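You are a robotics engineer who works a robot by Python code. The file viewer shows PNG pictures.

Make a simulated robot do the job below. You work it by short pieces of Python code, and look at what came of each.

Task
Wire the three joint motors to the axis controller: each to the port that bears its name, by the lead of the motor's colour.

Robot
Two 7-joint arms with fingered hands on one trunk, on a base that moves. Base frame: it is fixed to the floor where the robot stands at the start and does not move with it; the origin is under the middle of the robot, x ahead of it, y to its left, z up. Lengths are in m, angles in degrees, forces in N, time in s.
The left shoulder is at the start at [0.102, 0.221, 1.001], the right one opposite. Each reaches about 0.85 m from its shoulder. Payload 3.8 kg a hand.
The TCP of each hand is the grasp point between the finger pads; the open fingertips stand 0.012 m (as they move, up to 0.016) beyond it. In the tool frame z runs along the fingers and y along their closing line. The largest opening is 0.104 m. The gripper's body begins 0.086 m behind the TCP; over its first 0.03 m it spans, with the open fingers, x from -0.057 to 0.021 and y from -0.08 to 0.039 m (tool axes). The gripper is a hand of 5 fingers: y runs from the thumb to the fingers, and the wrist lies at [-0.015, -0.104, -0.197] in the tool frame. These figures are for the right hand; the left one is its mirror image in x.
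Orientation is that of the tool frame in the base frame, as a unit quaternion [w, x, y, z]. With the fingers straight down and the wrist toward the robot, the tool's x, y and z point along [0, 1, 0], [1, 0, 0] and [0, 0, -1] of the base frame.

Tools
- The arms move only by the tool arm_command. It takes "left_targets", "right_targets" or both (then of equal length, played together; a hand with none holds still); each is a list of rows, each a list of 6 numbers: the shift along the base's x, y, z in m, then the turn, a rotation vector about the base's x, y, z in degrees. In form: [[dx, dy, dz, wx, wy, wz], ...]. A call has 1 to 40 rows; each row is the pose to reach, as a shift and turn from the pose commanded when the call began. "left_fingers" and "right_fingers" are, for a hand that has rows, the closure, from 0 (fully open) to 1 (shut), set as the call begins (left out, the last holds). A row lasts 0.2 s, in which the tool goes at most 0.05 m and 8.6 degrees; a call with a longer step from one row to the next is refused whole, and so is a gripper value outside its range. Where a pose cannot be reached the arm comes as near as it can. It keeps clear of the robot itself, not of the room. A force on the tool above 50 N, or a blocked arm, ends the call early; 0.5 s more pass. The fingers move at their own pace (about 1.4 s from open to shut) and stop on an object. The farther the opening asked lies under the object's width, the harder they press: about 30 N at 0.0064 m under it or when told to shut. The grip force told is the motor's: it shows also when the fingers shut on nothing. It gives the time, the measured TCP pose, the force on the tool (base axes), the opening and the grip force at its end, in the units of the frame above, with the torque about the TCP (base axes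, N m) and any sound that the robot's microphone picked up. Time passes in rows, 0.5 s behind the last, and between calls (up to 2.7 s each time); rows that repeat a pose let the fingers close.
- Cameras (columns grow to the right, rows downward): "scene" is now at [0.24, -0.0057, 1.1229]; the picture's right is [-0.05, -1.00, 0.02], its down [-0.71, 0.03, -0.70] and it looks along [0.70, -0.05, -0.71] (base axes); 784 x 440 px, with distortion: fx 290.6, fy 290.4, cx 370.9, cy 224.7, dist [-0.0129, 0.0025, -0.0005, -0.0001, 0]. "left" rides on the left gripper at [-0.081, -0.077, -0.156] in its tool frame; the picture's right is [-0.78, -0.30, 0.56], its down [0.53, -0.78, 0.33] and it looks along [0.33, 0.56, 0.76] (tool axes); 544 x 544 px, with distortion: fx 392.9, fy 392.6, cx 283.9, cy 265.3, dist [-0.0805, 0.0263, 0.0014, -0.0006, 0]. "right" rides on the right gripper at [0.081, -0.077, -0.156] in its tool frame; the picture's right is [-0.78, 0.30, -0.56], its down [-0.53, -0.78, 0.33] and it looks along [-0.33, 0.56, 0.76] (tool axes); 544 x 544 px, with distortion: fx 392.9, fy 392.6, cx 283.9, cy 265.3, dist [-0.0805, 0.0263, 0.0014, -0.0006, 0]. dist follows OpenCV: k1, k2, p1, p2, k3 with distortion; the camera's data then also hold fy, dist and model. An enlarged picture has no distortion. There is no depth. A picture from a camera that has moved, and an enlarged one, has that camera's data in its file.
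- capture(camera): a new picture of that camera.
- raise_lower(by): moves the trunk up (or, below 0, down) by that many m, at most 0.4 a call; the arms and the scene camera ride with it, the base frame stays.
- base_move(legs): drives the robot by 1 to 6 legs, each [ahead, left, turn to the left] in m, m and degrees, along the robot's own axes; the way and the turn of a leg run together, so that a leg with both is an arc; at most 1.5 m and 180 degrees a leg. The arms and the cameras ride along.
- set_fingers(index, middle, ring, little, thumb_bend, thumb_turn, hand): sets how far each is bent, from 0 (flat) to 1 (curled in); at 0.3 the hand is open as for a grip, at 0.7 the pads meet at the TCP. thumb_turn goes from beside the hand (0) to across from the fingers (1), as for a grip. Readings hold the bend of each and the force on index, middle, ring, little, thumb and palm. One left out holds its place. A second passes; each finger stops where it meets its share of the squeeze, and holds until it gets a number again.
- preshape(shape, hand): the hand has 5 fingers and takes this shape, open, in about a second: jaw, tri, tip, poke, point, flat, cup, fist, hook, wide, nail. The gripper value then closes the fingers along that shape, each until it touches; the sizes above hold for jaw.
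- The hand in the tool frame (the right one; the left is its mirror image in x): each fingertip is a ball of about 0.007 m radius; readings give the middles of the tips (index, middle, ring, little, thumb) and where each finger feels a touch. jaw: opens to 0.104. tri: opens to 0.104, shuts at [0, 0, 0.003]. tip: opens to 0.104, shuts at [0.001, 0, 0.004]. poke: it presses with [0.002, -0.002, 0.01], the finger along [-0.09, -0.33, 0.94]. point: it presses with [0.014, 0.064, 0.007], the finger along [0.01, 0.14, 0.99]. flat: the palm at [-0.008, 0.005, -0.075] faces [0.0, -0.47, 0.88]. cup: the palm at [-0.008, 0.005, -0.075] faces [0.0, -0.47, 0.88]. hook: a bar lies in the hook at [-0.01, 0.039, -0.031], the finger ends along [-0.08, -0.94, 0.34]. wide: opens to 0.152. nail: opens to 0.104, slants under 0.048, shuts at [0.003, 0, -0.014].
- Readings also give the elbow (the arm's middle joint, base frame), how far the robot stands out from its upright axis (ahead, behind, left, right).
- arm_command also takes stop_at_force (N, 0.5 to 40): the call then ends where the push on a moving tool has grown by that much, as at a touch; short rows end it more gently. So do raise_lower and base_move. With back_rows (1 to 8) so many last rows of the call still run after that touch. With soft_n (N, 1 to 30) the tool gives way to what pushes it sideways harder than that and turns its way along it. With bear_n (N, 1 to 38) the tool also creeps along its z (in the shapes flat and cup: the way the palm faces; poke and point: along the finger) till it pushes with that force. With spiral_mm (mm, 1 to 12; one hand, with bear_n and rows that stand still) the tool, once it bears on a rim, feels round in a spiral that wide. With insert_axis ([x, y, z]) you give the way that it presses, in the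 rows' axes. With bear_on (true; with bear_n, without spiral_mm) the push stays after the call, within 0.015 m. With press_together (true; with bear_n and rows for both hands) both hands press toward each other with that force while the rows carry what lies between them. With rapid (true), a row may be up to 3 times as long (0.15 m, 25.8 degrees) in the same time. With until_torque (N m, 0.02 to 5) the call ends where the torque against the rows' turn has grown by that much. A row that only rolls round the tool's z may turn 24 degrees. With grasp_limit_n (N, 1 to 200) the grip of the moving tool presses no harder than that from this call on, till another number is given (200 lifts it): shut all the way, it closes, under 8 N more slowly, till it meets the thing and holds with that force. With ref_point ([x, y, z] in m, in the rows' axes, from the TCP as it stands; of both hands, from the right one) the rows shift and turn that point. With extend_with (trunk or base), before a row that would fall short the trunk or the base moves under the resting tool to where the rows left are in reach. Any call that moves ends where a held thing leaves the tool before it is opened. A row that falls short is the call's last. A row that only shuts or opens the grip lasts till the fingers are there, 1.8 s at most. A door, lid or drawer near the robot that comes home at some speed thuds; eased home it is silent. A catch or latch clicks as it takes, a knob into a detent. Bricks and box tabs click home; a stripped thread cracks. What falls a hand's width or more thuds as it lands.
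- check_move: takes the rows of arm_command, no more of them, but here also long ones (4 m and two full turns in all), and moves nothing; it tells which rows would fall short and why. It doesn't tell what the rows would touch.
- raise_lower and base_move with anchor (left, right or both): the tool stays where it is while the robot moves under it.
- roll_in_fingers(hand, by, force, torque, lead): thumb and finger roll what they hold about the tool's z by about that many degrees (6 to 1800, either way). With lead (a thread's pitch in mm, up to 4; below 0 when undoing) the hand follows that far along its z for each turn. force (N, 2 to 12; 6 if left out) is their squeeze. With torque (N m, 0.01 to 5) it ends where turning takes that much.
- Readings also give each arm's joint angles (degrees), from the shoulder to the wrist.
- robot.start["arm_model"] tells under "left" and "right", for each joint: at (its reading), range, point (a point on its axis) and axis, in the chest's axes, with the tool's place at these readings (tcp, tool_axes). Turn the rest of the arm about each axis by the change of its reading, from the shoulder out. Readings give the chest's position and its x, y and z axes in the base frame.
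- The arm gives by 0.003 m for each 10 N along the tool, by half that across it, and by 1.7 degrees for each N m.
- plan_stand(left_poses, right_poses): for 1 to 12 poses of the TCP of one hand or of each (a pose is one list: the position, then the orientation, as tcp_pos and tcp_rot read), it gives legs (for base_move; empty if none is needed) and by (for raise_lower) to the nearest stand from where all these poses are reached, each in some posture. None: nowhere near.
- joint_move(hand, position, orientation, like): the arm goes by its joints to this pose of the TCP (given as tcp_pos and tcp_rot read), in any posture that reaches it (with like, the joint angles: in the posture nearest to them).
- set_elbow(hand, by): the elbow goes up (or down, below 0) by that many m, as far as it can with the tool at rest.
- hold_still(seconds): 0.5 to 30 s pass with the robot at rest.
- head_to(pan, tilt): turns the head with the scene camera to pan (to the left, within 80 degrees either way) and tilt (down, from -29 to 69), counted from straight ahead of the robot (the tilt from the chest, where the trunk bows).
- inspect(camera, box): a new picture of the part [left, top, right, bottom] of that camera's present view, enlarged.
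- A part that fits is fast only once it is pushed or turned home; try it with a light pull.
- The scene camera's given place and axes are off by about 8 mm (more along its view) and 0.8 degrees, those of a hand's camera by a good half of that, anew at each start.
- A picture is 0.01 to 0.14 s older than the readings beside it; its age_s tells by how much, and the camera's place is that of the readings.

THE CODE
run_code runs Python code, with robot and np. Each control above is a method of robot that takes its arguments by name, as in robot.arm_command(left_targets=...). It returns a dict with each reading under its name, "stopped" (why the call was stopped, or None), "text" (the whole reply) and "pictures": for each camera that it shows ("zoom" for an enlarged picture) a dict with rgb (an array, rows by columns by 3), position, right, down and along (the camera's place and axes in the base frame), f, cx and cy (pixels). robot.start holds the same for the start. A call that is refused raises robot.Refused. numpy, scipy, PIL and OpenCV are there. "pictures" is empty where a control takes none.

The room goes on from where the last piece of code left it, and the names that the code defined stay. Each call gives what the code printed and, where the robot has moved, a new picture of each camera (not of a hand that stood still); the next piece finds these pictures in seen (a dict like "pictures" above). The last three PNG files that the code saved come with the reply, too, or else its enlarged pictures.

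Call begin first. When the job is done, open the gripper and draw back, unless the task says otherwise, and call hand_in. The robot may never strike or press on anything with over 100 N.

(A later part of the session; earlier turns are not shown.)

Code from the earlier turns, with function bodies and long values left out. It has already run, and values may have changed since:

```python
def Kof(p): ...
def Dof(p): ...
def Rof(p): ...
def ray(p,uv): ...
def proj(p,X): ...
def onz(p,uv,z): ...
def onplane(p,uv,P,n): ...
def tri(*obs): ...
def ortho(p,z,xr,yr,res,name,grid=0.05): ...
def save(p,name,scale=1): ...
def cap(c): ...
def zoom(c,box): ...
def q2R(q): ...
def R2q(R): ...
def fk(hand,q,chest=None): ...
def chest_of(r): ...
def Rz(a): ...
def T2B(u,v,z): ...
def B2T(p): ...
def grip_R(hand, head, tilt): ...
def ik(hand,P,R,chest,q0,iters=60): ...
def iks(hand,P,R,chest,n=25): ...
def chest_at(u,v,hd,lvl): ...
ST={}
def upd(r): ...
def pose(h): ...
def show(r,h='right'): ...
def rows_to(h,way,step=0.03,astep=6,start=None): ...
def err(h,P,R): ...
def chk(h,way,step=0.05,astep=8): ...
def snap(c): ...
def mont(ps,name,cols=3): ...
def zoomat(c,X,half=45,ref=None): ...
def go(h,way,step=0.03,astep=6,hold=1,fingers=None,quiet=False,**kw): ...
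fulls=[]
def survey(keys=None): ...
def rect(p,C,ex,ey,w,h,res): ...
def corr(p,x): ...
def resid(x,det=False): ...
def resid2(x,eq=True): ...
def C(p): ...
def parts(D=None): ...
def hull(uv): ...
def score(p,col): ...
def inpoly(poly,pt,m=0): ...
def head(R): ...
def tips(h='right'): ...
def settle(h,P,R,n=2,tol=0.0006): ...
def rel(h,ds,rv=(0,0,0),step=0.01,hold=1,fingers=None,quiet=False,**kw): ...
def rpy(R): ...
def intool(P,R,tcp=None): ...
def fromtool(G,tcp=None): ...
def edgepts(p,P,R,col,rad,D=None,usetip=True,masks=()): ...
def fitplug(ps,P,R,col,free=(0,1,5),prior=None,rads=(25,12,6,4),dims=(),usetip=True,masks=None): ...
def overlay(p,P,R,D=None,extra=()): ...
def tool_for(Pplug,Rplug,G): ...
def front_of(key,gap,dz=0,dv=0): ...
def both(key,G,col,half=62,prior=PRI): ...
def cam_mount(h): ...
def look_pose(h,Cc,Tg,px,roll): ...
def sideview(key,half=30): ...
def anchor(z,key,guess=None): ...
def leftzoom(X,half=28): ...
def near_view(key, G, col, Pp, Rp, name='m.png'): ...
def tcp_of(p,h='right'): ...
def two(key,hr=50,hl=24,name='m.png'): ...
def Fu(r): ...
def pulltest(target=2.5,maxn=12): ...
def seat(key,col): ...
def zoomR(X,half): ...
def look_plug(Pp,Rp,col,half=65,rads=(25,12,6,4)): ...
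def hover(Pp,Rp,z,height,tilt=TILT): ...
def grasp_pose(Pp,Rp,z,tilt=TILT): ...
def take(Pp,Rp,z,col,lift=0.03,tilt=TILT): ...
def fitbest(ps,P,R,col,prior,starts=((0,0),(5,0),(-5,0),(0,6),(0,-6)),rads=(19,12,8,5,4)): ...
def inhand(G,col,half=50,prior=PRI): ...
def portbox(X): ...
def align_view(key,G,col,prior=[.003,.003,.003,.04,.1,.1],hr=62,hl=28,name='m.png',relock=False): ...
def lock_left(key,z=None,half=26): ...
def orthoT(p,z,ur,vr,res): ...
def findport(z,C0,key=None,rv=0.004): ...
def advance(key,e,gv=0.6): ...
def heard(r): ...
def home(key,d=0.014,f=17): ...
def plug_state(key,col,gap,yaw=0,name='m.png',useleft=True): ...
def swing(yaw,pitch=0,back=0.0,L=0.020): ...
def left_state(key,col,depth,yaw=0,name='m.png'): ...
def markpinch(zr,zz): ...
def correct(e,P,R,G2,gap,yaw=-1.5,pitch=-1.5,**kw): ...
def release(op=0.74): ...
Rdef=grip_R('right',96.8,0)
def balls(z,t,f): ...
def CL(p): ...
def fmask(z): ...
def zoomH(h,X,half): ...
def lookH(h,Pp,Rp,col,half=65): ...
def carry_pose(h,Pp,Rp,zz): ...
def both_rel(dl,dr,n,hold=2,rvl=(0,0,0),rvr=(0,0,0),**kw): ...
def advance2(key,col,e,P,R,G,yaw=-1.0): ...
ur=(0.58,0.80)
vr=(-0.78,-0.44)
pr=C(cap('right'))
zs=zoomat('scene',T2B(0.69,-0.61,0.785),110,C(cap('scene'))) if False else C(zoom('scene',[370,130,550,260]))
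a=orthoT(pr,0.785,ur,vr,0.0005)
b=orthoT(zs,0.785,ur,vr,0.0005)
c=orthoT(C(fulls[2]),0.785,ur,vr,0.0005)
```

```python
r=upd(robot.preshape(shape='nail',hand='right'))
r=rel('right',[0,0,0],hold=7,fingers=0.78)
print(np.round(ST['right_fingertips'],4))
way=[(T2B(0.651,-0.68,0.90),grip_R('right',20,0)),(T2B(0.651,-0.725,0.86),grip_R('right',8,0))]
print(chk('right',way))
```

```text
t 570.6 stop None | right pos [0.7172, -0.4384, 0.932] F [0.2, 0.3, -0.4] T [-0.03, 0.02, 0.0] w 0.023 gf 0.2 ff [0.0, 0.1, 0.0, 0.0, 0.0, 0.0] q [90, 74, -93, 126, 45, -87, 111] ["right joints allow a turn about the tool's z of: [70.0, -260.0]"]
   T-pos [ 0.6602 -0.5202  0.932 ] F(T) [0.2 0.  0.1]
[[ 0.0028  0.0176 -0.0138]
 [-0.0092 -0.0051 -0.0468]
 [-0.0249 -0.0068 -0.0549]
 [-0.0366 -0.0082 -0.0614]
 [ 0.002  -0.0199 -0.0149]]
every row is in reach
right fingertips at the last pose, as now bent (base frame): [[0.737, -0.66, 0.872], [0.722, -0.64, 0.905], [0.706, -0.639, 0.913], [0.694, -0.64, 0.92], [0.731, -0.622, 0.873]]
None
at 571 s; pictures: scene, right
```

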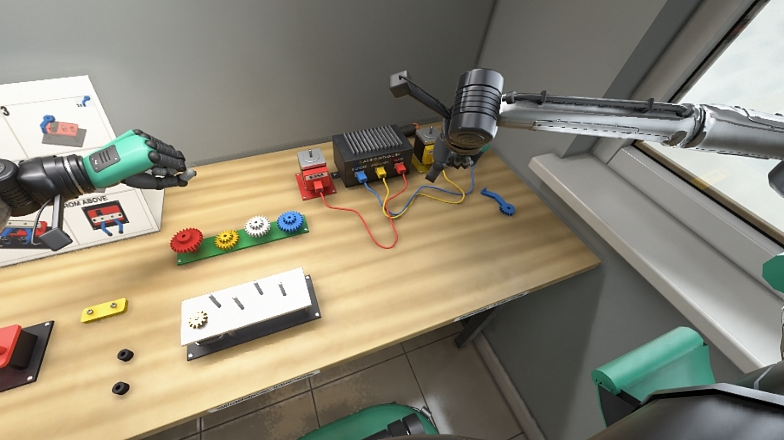

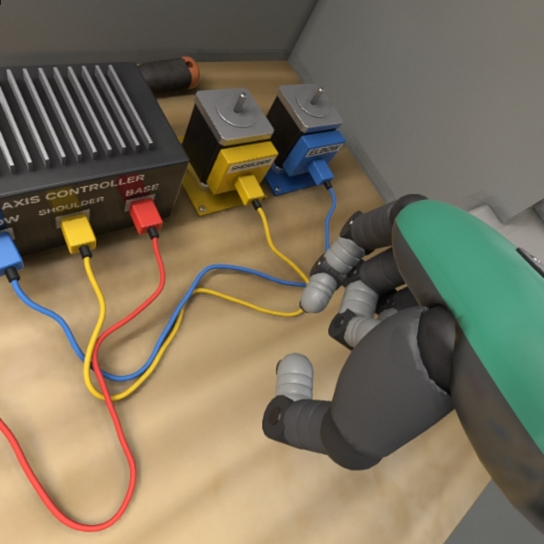

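```python
r=go('right',[(T2B(0.651,-0.66,0.90),grip_R('right',15,0)),(T2B(0.651,-0.72,0.84),grip_R('right',8,0))],hold=2,step=0.02)
zr=zoomR(T2B(0.66,-0.73,0.788),130)
a=orthoT(zr,0.790,(0.59,0.73),(-0.79,-0.67),0.0002)
mont([markpinch(zr,0.79),a],'m.png',2)
```

```text
t 573.7 stop None | right pos [0.7309, -0.6368, 0.8402] F [-0.3, 0.1, 0.9] T [0.01, -0.01, 0.0] w 0.023 gf 0.0 ff [0.0, 0.1, 0.0, 0.0, 0.0, 0.0] q [85, 73, -97, 96, 50, -88, 118] ["right joints allow a turn about the tool's z of: [90.0, -80.0]"]
   T-pos [ 0.6504 -0.7189  0.8402] err(T) [ 0.0006 -0.0011 -0.0002] [0.   0.   0.09] elbow [ 0.33 -0.71  1.14]
at 574 s; pictures: scene, right, m.png
```

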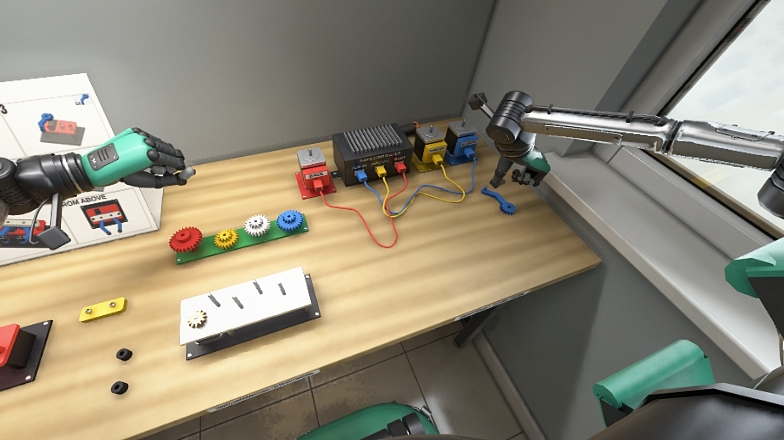

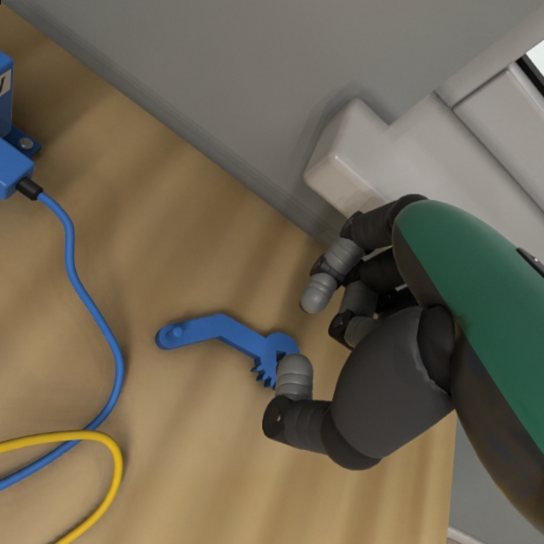

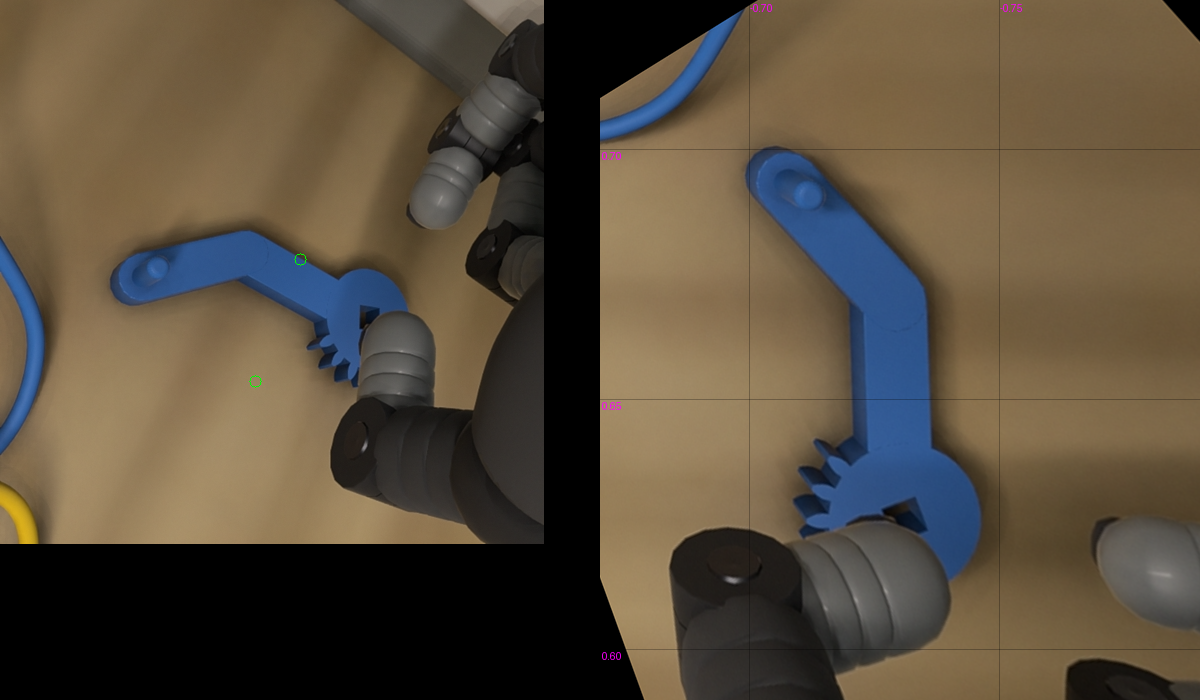

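```python
d=T2B(0.6515,-0.7305,0.800)-zr['tcp'][0];print(B2T(d))
r=rel('right',[[d[0],d[1],-0.015],d],hold=2,stop_at_force=3)
zr=zoomR(T2B(0.66,-0.73,0.788),130)
a=orthoT(zr,0.790,(0.59,0.73),(-0.79,-0.67),0.0002)
mont([markpinch(zr,0.79),a],'m.png',2)
```

```text
[ 0.0006 -0.0127 -0.0405]
t 576.1 stop None | right pos [0.7338, -0.6512, 0.7996] F [-0.6, -0.1, -0.3] T [0.03, 0.01, -0.01] w 0.023 gf 0.1 ff [0.0, 0.1, 0.0, 0.0, 0.1, 0.1] q [80, 71, -98, 90, 49, -82, 119] ["right joints allow a turn about the tool's z of: [90.0, -80.0]"]
   T-pos [ 0.6515 -0.7335  0.7996] F(T) [-0.5 -0.7  0.2]
at 576 s; pictures: scene, right, m.png
```

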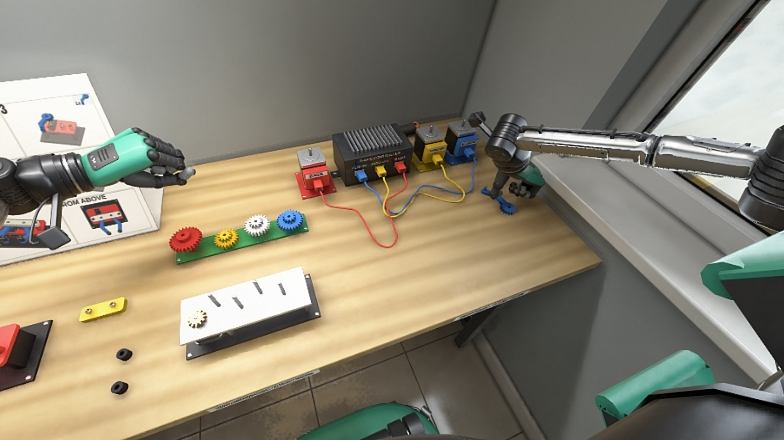

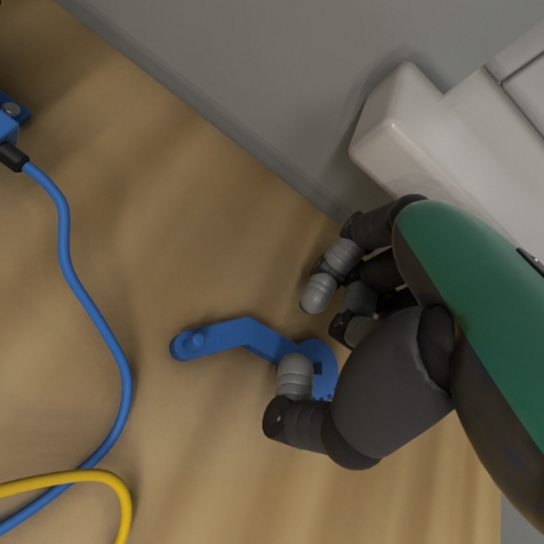

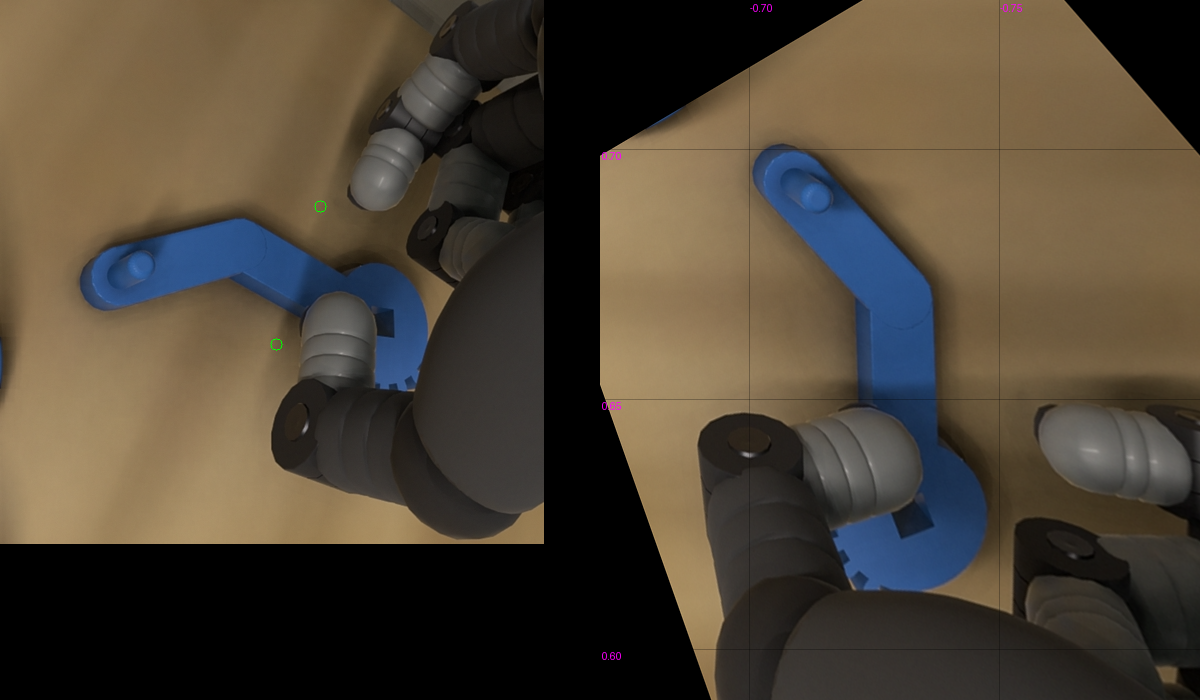

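```python
r=rel('right',[[0,0,-0.018],[0,0,-0.030]],step=0.004,hold=0,stop_at_force=2)
if r['stopped'] and pose('right')[0][2]<0.777:
    r=rel('right',[0,0,0],hold=7,fingers=1.0,grasp_limit_n=5,bear_n=3)
    r=rel('right',[0,0,0.032],step=0.008,hold=2)
zr=zoomR(T2B(0.66,-0.73,0.81),130)
```

```text
t 578.5 stop stopped in row 8 (right hand): the force on the tool changed by as much as was asked; the commanded pose now lies on the row's line, as far along as the tool got | right pos [0.7338, -0.6514, 0.7734] F [0.5, 0.3, 0.8] T [-0.02, 0.05, 0.0] w 0.0232 gf 0.0 ff [0.0, 0.0, 0.1, 0.1, 0.0, 0.0] q [79, 69, -101, 87, 49, -79, 121] ["right joints allow a turn about the tool's z of: [80.0, -70.0]", "stopped in row 8 (right hand): the force on the tool changed by as much as was asked; the commanded pose now lies on the row's line, as far along as the tool got"]
   T-pos [ 0.6515 -0.7337  0.7734] F(T) [0.5 0.2 0.8]
t 581.5 stop None | right pos [0.7333, -0.6512, 0.7731] F [-1.2, -0.5, 3.3] T [-0.02, -0.02, -0.02] w 0.0091 gf 5.1 ff [6.5, 0.0, 0.1, 0.0, 4.4, 0.0] q [79, 69, -101, 87, 48, -79, 121] ["right joints allow a turn about the tool's z of: [80.0, -70.0]"]
   T-pos [ 0.651  -0.7334  0.7731] F(T) [-0.2 -0.7  3.5]
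t 582.7 stop None | right pos [0.7334, -0.6506, 0.8038] F [-1.0, -0.6, -0.3] T [-0.03, 0.02, 0.01] w 0.0086 gf 4.8 ff [3.9, 0.1, 0.0, 0.0, 3.9, 0.0] q [81, 71, -99, 91, 49, -82, 119] ["right joints allow a turn about the tool's z of: [90.0, -80.0]"]
   T-pos [ 0.6512 -0.7329  0.8038] F(T) [ 0.  -0.2  0.1]
at 583 s; pictures: scene, right, 877_zoom.png
```

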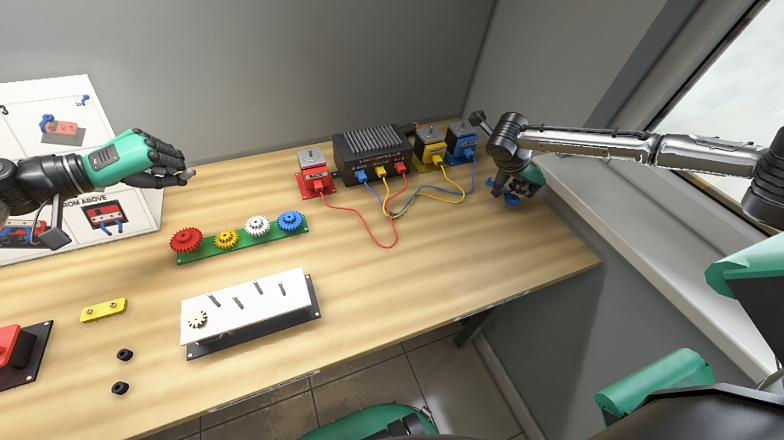

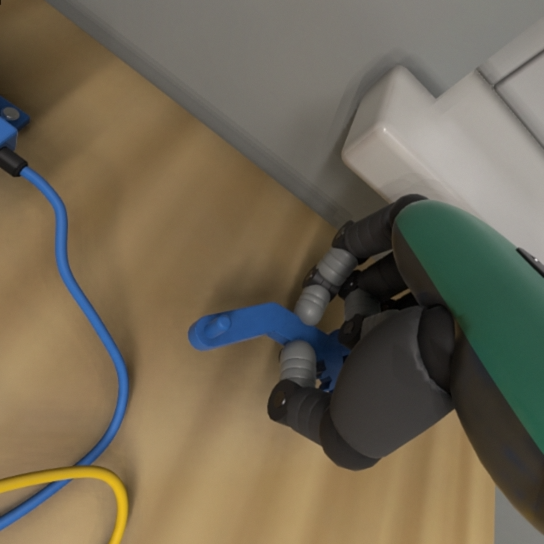

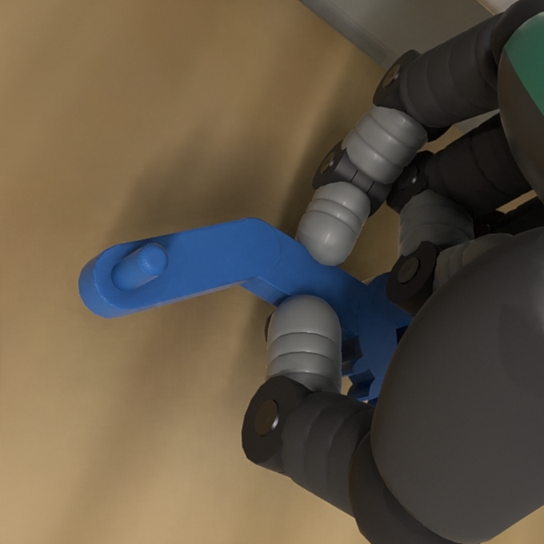

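```python
way=[(T2B(0.64,-0.66,0.82),grip_R('right',15,0)),(T2B(0.65,-0.58,0.82),grip_R('right',70,0)),(T2B(0.683,-0.546,0.82),grip_R('right',100,0))]
chk('right',way)
```

```text
every row is in reach
right fingertips at the last pose, as now bent (base frame): [[0.751, -0.455, 0.833], [0.741, -0.47, 0.877], [0.74, -0.486, 0.884], [0.742, -0.498, 0.89], [0.728, -0.46, 0.835]]
at 583 s; pictures: scene
```

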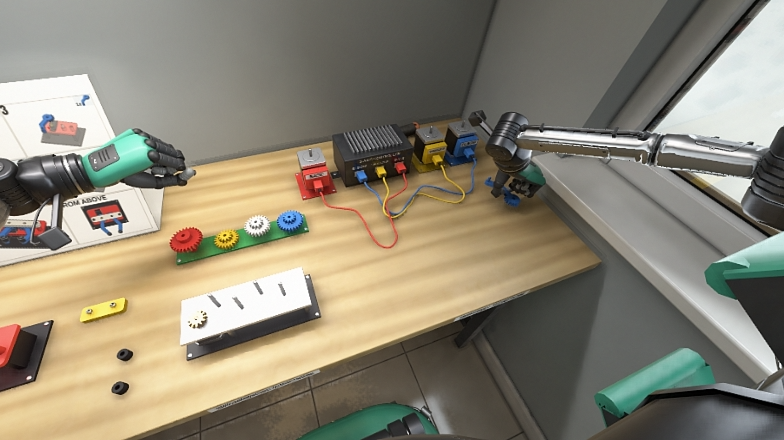

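```python
r=go('right',way,step=0.012,astep=4,hold=2)
zr=zoomR(T2B(0.69,-0.546,0.79),170)
a=orthoT(zr,0.785,(0.62,0.77),(-0.64,-0.46),0.0003)
mont([markpinch(zr,0.785),a],'m.png',2)
```

```text
t 589.1 stop None | right pos [0.7421, -0.4618, 0.8208] F [-0.2, 0.2, -0.5] T [-0.03, -0.01, -0.03] w 0.0088 gf 4.8 ff [4.6, 0.0, 0.0, 0.0, 4.5, 0.0] q [85, 77, -103, 110, 48, -40, 51] ["right joints allow a turn about the tool's z of: [150.0, -20.0]"]
   T-pos [ 0.6822 -0.5464  0.8208] err(T) [ 0.0008  0.0004 -0.0008] [0.16 0.01 0.18] elbow [ 0.31 -0.71  1.15]
at 589 s; pictures: scene, right, m.png
```

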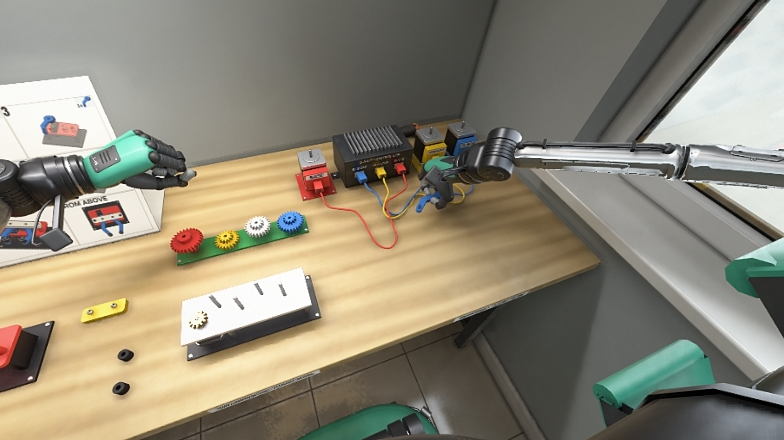

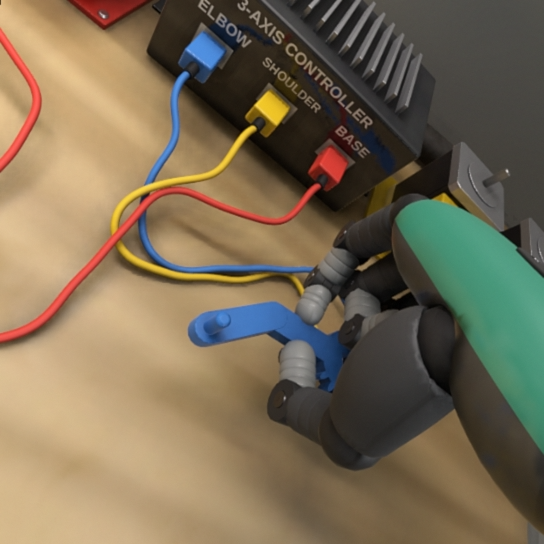

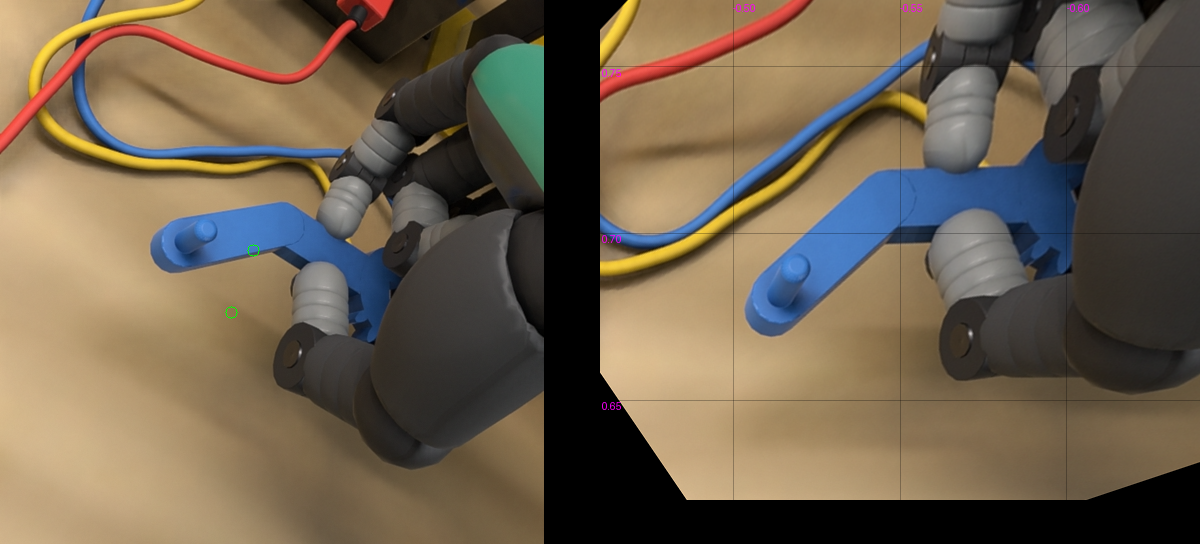

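```python
r=rel('right',[[0.001,0,-0.03],[0.001,0,-0.050]],step=0.004,hold=0,stop_at_force=1.5)
zr=zoomR(T2B(0.69,-0.546,0.79),170)
```

```text
t 592.5 stop stopped in row 13 (right hand): the force on the tool changed by as much as was asked; the commanded pose now lies on the row's line, as far along as the tool got | right pos [0.7425, -0.4602, 0.7732] F [0.3, 0.0, 0.7] T [0.06, -0.05, -0.01] w 0.0092 gf 5.0 ff [5.5, 0.0, 0.0, 0.0, 5.0, 0.1] q [78, 73, -104, 105, 41, -35, 57] ["right joints allow a turn about the tool's z of: [150.0, -10.0]", "stopped in row 13 (right hand): the force on the tool changed by as much as was asked; the commanded pose now lies on the row's line, as far along as the tool got"]
   T-pos [ 0.6828 -0.5449  0.7732] F(T) [ 0.3 -0.   0.7]
at 592 s; pictures: scene, right, 887_zoom.png
```

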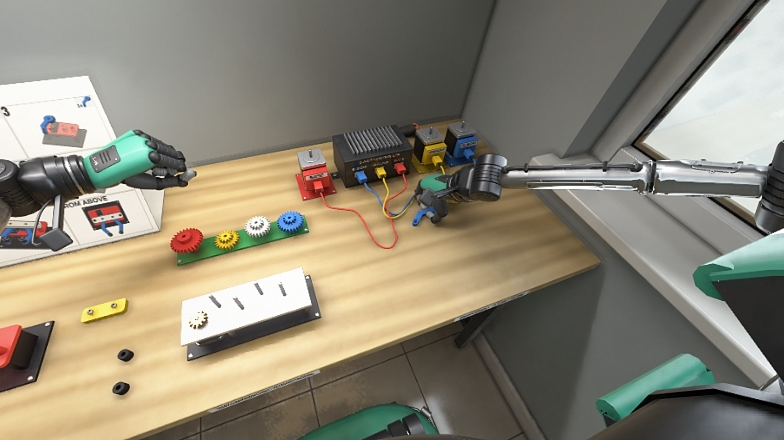

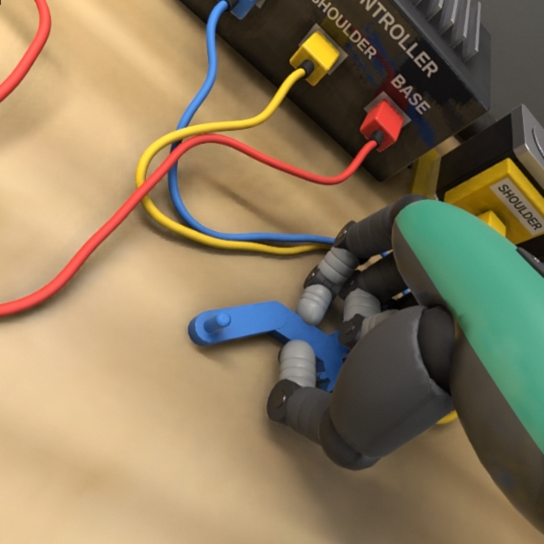

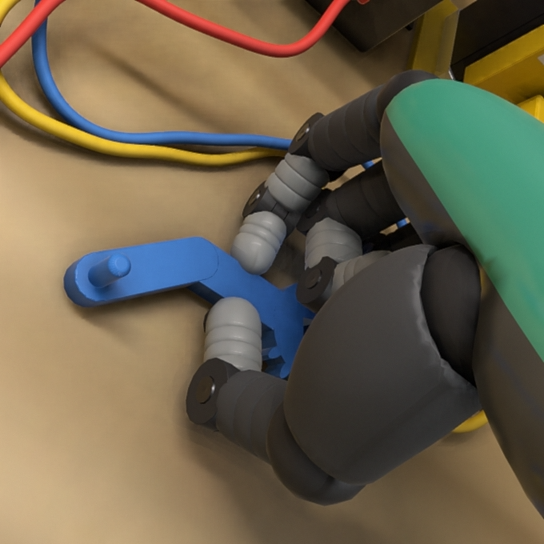

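```python
r=rel('right',[0,0,0.0005],hold=5,fingers=0.78)
r=rel('right',[[0,0,0.03],[0,0,0.10]],step=0.008,hold=2)
ur=(0.62,0.80);vr=(-0.68,-0.44)
r=go('right',[(T2B(0.66,-0.61,0.90),grip_R('right',70,0))],hold=2)
a=orthoT(C(cap('right')),0.79,ur,vr,0.0004);c=orthoT(C(fulls[2]),0.79,ur,vr,0.0004)
mont([a,c],'m.png',2)
```

```text
t 594.6 stop None | right pos [0.7432, -0.462, 0.7723] F [-0.8, -0.2, -0.3] T [0.02, 0.0, 0.01] w 0.0238 gf 0.1 ff [0.1, 0.0, 0.0, 0.0, 0.1, 0.0] q [78, 73, -104, 105, 41, -35, 57] ["right joints allow a turn about the tool's z of: [150.0, -10.0]"]
   T-pos [ 0.6833 -0.5467  0.7723] F(T) [-0.1 -0.2  0.1]
t 597.7 stop None | right pos [0.7435, -0.4607, 0.8741] F [0.6, -0.6, 0.2] T [0.0, 0.01, -0.02] w 0.0238 gf 0.1 ff [0.0, 0.1, 0.0, 0.0, 0.1, 0.0] q [87, 80, -97, 114, 56, -46, 45] ["right joints allow a turn about the tool's z of: [140.0, -190.0]"]
   T-pos [ 0.6837 -0.5455  0.8741] F(T) [0.  0.5 0. ]
t 599.3 stop None | right pos [0.7273, -0.5292, 0.8986] F [0.2, -0.1, -0.4] T [-0.03, 0.0, -0.01] w 0.0238 gf 0.1 ff [0.0, 0.1, 0.0, 0.0, 0.0, 0.0] q [86, 86, -93, 119, 47, -63, 72] ["right joints allow a turn about the tool's z of: [120.0, -210.0]"]
   T-pos [ 0.6595 -0.6116  0.8986] err(T) [0.0005 0.0016 0.0014] [ 0.12  0.23 -0.21] elbow [ 0.28 -0.73  1.16]
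at 599 s; pictures: scene, right, m.png
```

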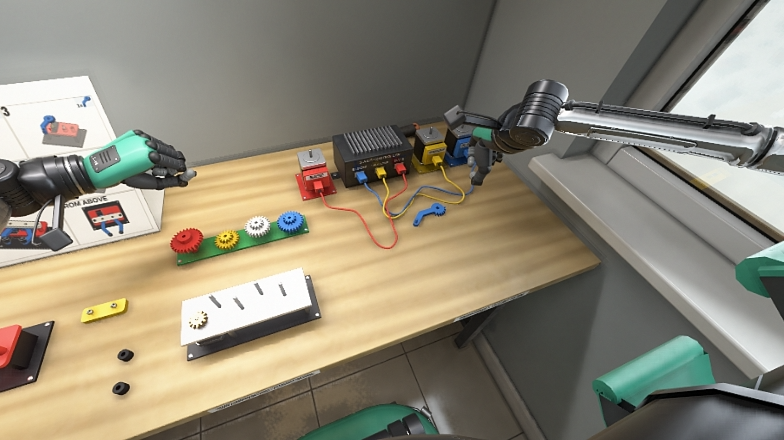

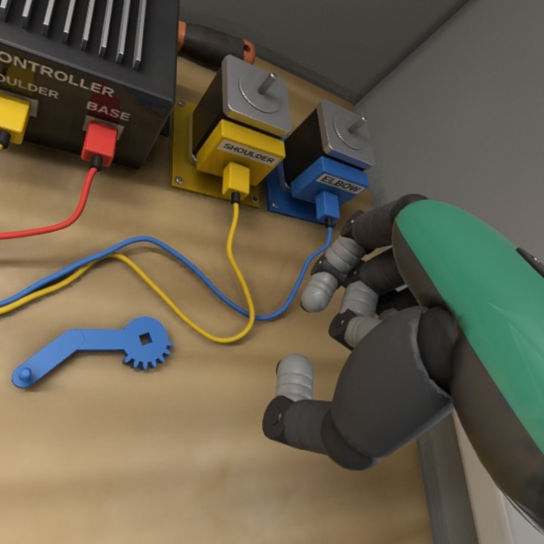

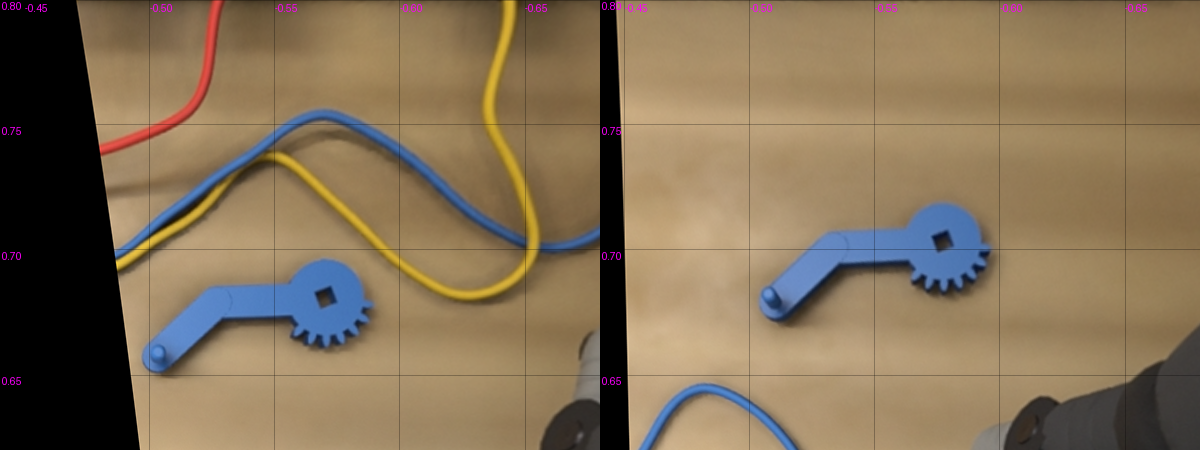

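```python
ims=[]
r=go('right',[(T2B(0.72,-0.66,0.93),grip_R('right',20,0))],hold=2)
for v in (-0.726,-0.631):
    ims.append(zoomR(T2B(0.812,v,0.818),55))
r=go('right',[(T2B(0.72,-0.50,0.93),grip_R('right',20,0))],hold=2)
for v in (-0.527,-0.475,-0.423):
    ims.append(zoomR(T2B(0.812,v,0.818),55))
r=go('right',[(T2B(0.72,-0.36,0.93),grip_R('right',20,0))],hold=2)
ims.append(zoomR(T2B(0.812,-0.320,0.818),55))
mont(ims,'m.png',3)
```

```text
t 601.6 stop None | right pos [0.7921, -0.5714, 0.9299] F [-0.2, -0.1, -0.3] T [0.04, -0.01, -0.02] w 0.0238 gf 0.1 ff [0.0, 0.1, 0.0, 0.0, 0.1, 0.1] q [92, 64, -92, 92, 52, -94, 105] ["right joints allow a turn about the tool's z of: [90.0, -180.0]"]
   T-pos [ 0.7189 -0.6612  0.9299] err(T) [0.0011 0.0012 0.0001] [ 0.13 -0.09 -0.04] elbow [ 0.38 -0.69  1.16]
t 603.5 stop None | right pos [0.774, -0.4113, 0.9296] F [-1.0, -0.1, -0.2] T [-0.03, -0.02, -0.02] w 0.0238 gf 0.0 ff [0.0, 0.1, 0.0, 0.0, 0.0, 0.0] q [92, 47, -92, 97, 56, -107, 123] ["right joints allow a turn about the tool's z of: [70.0, -260.0]"]
   T-pos [ 0.7199 -0.5001  0.9296] err(T) [0.0001 0.0001 0.0004] [ 0.13 -0.09 -0.04] elbow [ 0.45 -0.63  1.15]
t 605.2 stop None | right pos [0.7585, -0.2713, 0.9302] F [-0.3, -0.1, 0.2] T [0.0, 0.01, 0.0] w 0.0238 gf 0.0 ff [0.1, 0.0, 0.0, 0.0, 0.0, 0.1] q [102, 23, -105, 87, 72, -106, 138] ["right joints allow a turn about the tool's z of: [50.0, -280.0]"]
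   T-pos [ 0.721  -0.3592  0.9302] err(T) [-0.001  -0.0008 -0.0002] [ 0.13 -0.09 -0.04] elbow [ 0.51 -0.53  1.2 ]
at 605 s; pictures: scene, right, m.png
```

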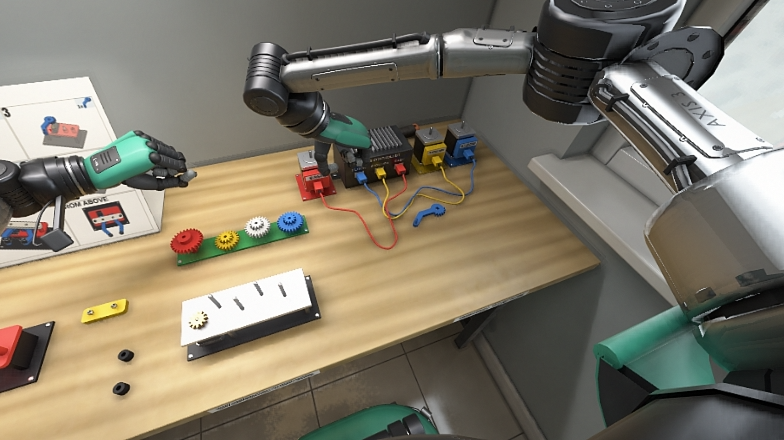

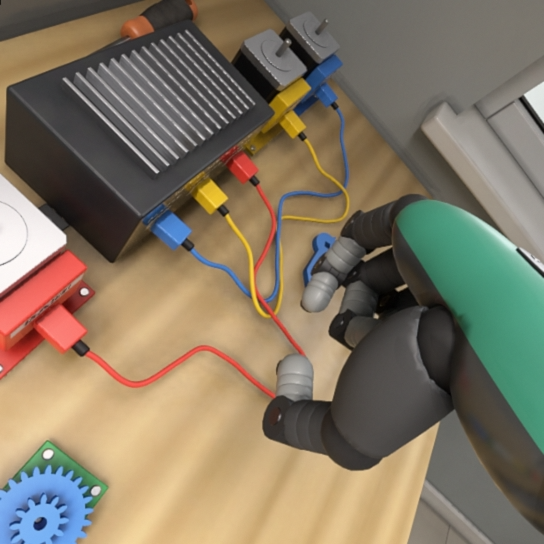

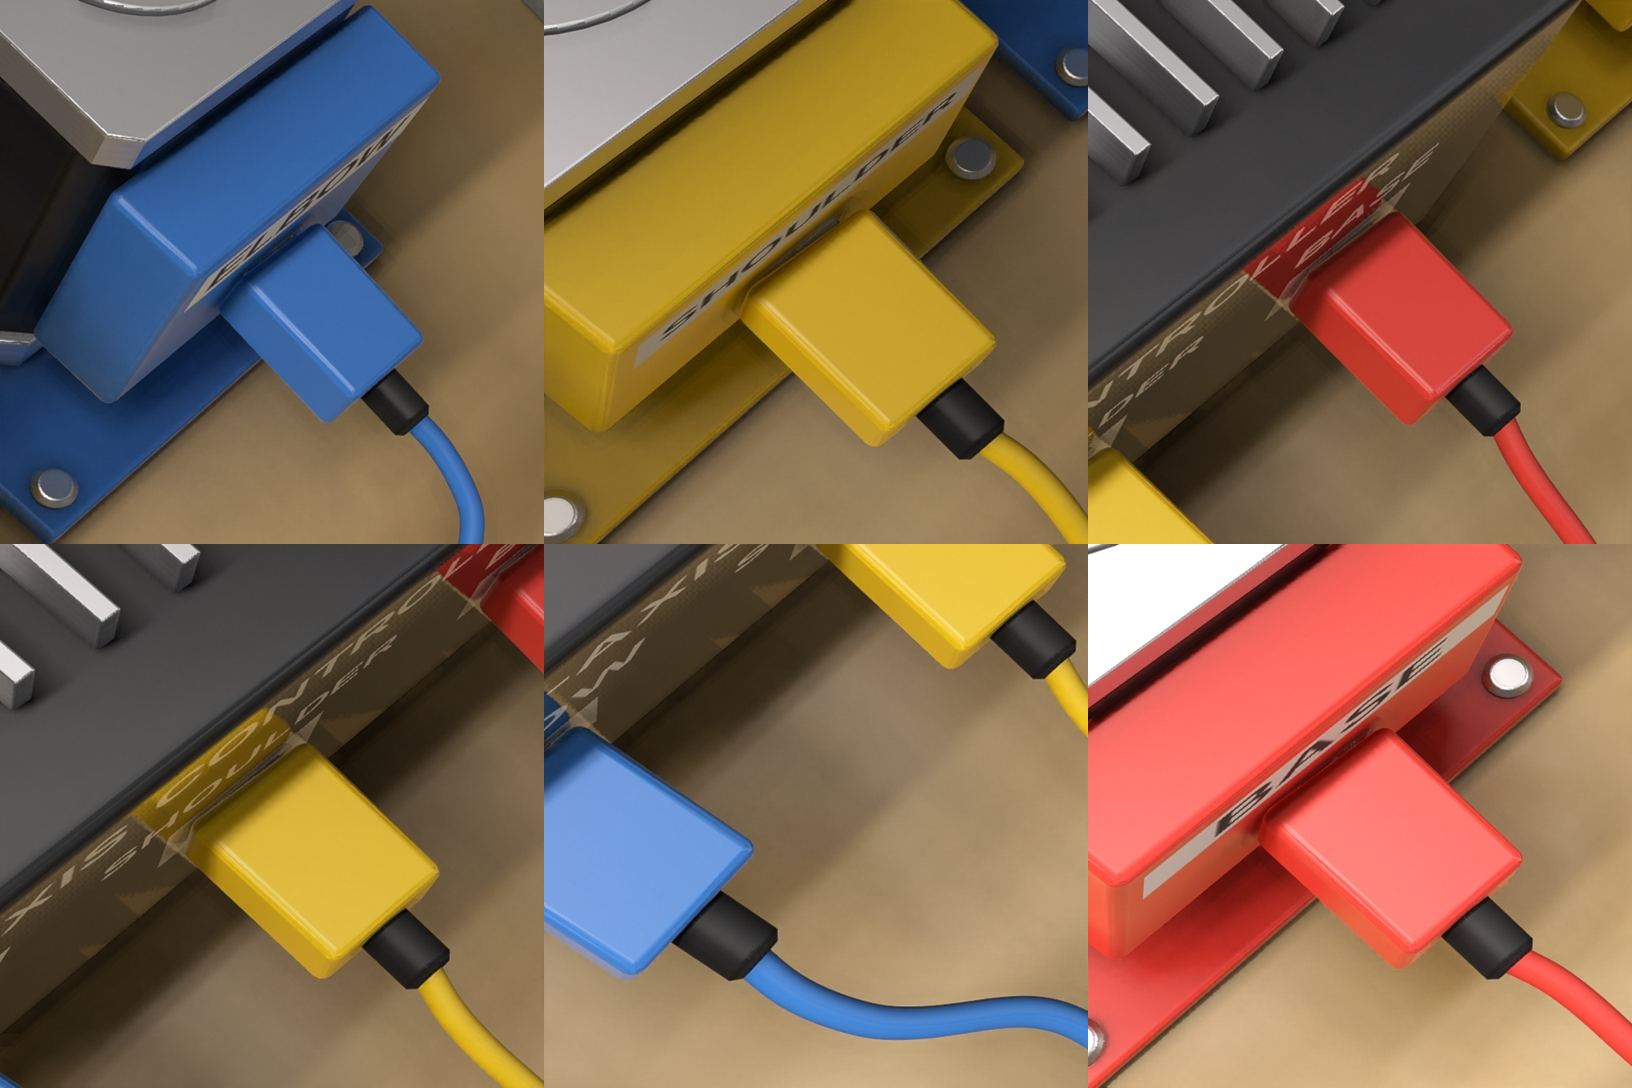

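```python
z1=zoomR(T2B(0.812,-0.423,0.818),55)
r=go('right',[(T2B(0.68,-0.44,0.95),grip_R('right',45,15)),(T2B(0.58,-0.42,0.96),Rdef)],hold=1)
r=go('left',[(T2B(0.74,-0.15,0.97),None),(T2B(0.58,-0.03,0.97),Rdef)],hold=1)
r=upd(robot.preshape(shape='jaw',hand='right'));r=upd(robot.preshape(shape='jaw',hand='left'))
r=upd(robot.arm_command(left_targets=[[0,0,0,0,0,0]]*4,right_targets=[[0,0,0,0,0,0]]*4,left_fingers=0,right_fingers=0))
show(r,'left');show(r,'right')
z2=zoom('scene',[285,105,495,265])
mont([z1,z2],'m.png',2)
```

```text
t 608.6 stop None | right pos [0.6287, -0.3475, 0.9579] F [0.2, -0.4, -0.3] T [-0.01, 0.02, 0.0] w 0.0238 gf 0.1 ff [0.0, 0.0, 0.0, 0.0, 0.0, 0.0] q [114, 78, -112, 144, 54, -70, 72] ["right joints allow a turn about the tool's z of: [0.0, -230.0]"]
   T-pos [ 0.5831 -0.4195  0.9579] err(T) [-0.0031 -0.0005  0.0021] [ 0.09 -0.08 -0.42] elbow [ 0.31 -0.72  1.19]
t 612.6 stop None | left pos [0.6036, 0.0247, 0.9695] F [-1.1, 0.3, 0.0] T [-0.06, -0.02, -0.03] w 0.096 gf 0.0 ff [0.1, 0.0, 0.1, 0.1, 0.0, 0.0] q [37, 69, -34, 144, 43, -76, 55] ['left hand out of reach, approached as far as the arm can: row 19 (row 19: joint 4 at its end (1 is at the shoulder); short by 0.014 m and 6.0 degrees)', "left joints allow a turn about the tool's z of: [230.0, 0.0]"]
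   T-pos [ 0.6023 -0.0469  0.9695] err(T) [-0.0223  0.0169  0.0005] [1.32 6.5  9.79] elbow [0.32 0.27 1.09]
t 615.7 stop None | left pos [0.6036, 0.0246, 0.9693] F [0.3, -0.6, 0.0] T [-0.01, 0.03, -0.01] w 0.0979 gf 0.1 ff [0.0, 0.0, 0.0, 0.1, 0.1, 0.0] q [37, 69, -34, 144, 43, -76, 55] ["left joints allow a turn about the tool's z of: [230.0, 0.0]", "right joints allow a turn about the tool's z of: [0.0, -230.0]"]
t 615.7 stop None | right pos [0.6282, -0.3477, 0.9579] F [0.9, -0.2, 0.0] T [0.04, 0.0, 0.0] w 0.0982 gf 0.2 ff [0.0, 0.1, 0.1, 0.1, 0.0, 0.0] q [114, 78, -113, 144, 53, -70, 73] ["left joints allow a turn about the tool's z of: [230.0, 0.0]", "right joints allow a turn about the tool's z of: [0.0, -230.0]"]
at 616 s; pictures: scene, right, left, m.png
```

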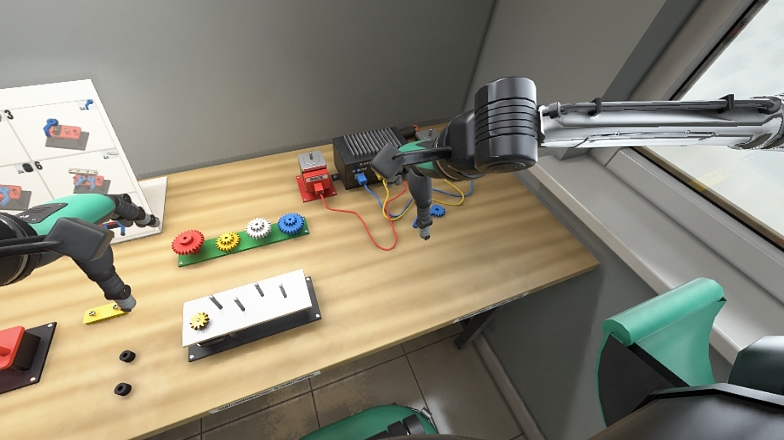

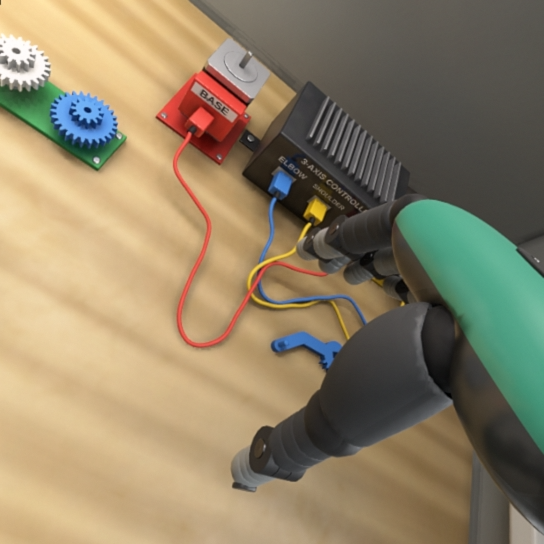

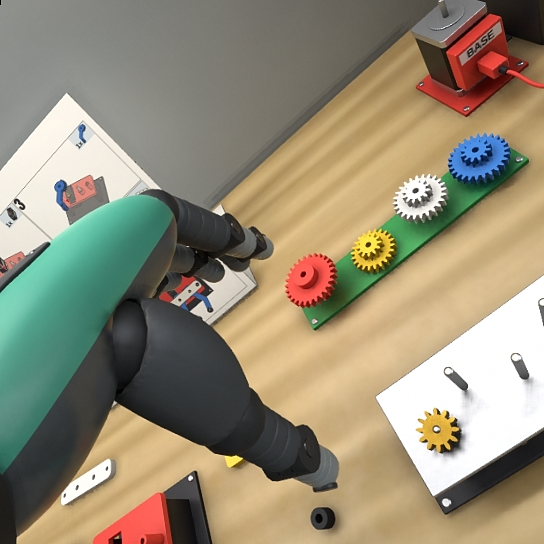

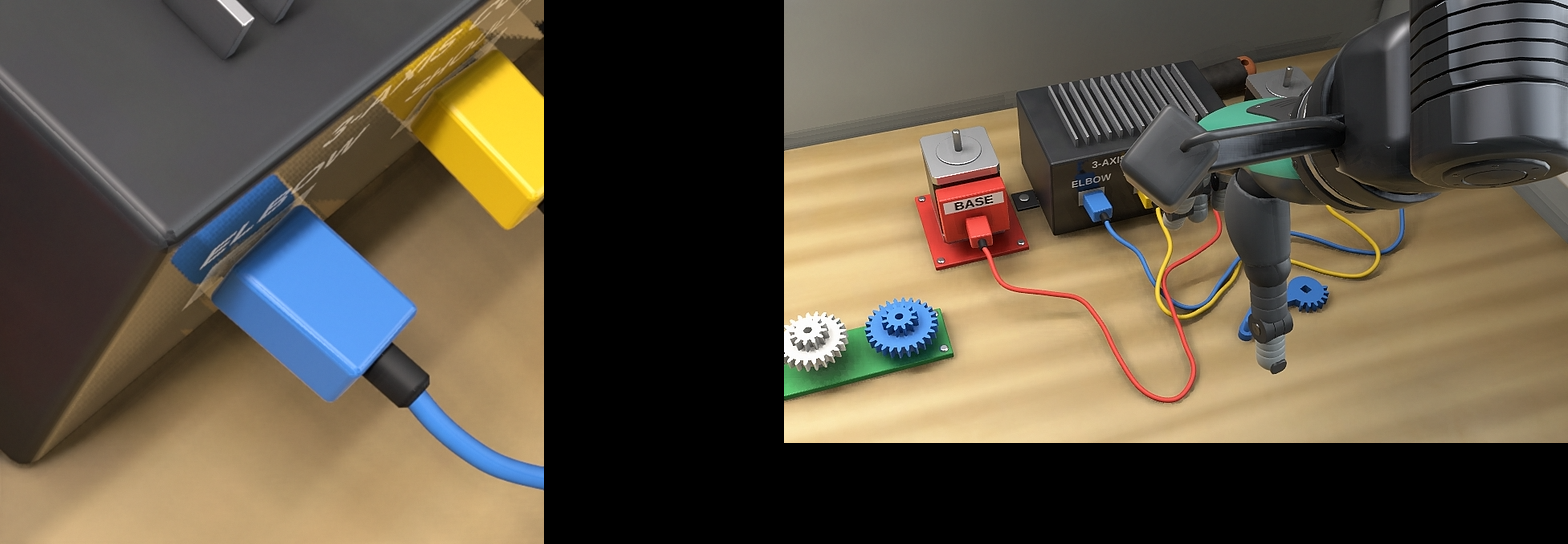

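```python
way=[(T2B(0.53,-0.62,0.95),grip_R('right',50,10))]
c=robot.check_move(right_targets=rows_to('right',way,0.03,6,None)[0]);print(c['text'][:200])
if 'every row is in reach' in c['text']:
    r=go('right',way,hold=2)
r=upd(robot.hold_still(seconds=2))
z2=zoom('scene',[285,105,495,265])
```

```text
right hand would fall short: row 1, 2, 3, 4, 5, 6, 7, 8, 9 (row 1: joint 4 at its end (1 is at the shoulder); short by 0.024 m and 5.0 degrees; the last pose is in reach with the trunk moved by 0.05 m
at 621 s; pictures: scene, 921_zoom.png
```

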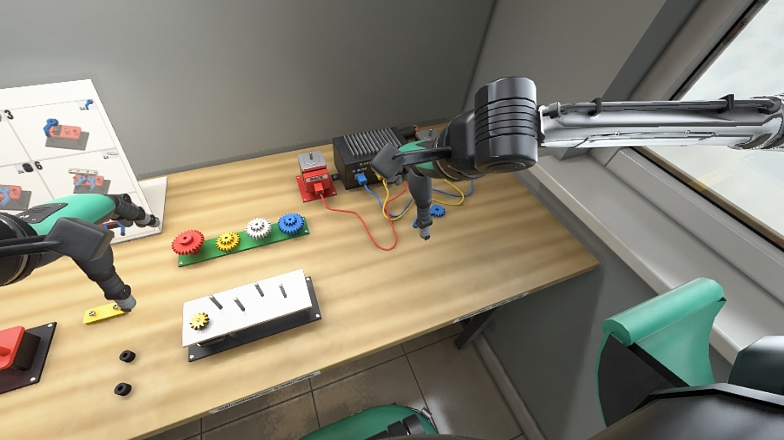

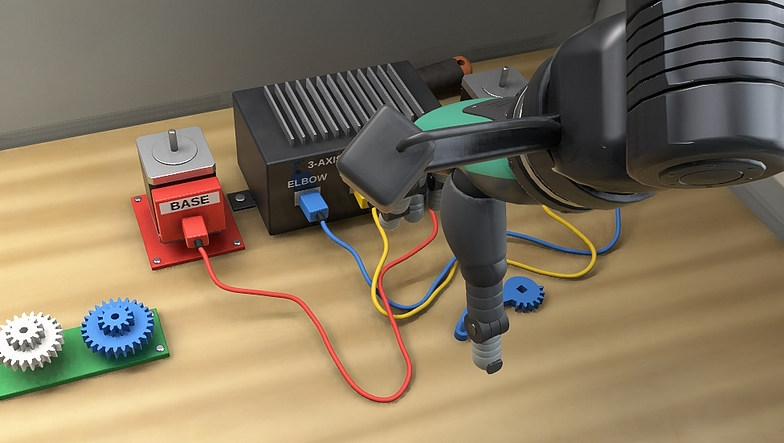

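```python
way=[(T2B(0.63,-0.48,0.955),grip_R('right',70,15)),(T2B(0.62,-0.65,0.94),grip_R('right',25,5))]
c=robot.check_move(right_targets=rows_to('right',way,0.03,6,None)[0]);print(c['text'][:200])
if 'every row is in reach' in c['text']:
    r=go('right',way,hold=2)
z2=zoom('scene',[285,105,495,265])
```

```text
every row is in reach
right fingertips at the last pose, as now bent (base frame): [[0.719, -0.622, 0.939], [0.705, -0.631, 0.936], [0.69, -0.638, 0.939], [0.672, -0.64, 0.954], [0.665, -0.518, 0.939]
t 626.5 stop None | right pos [0.693, -0.5716, 0.9387] F [0.1, 0.0, 0.7] T [0.01, 0.04, 0.02] w 0.0982 gf 0.1 ff [0.0, 0.0, 0.1, 0.0, 0.0, 0.0] q [106, 86, -107, 122, 50, -91, 111] ["right joints allow a turn about the tool's z of: [70.0, -260.0]"]
   T-pos [ 0.6204 -0.6496  0.9387] err(T) [-0.0004 -0.0004  0.0013] [-0.07  0.04 -0.1 ] elbow [ 0.27 -0.73  1.18]
at 627 s; pictures: scene, right, 925_zoom.png
```

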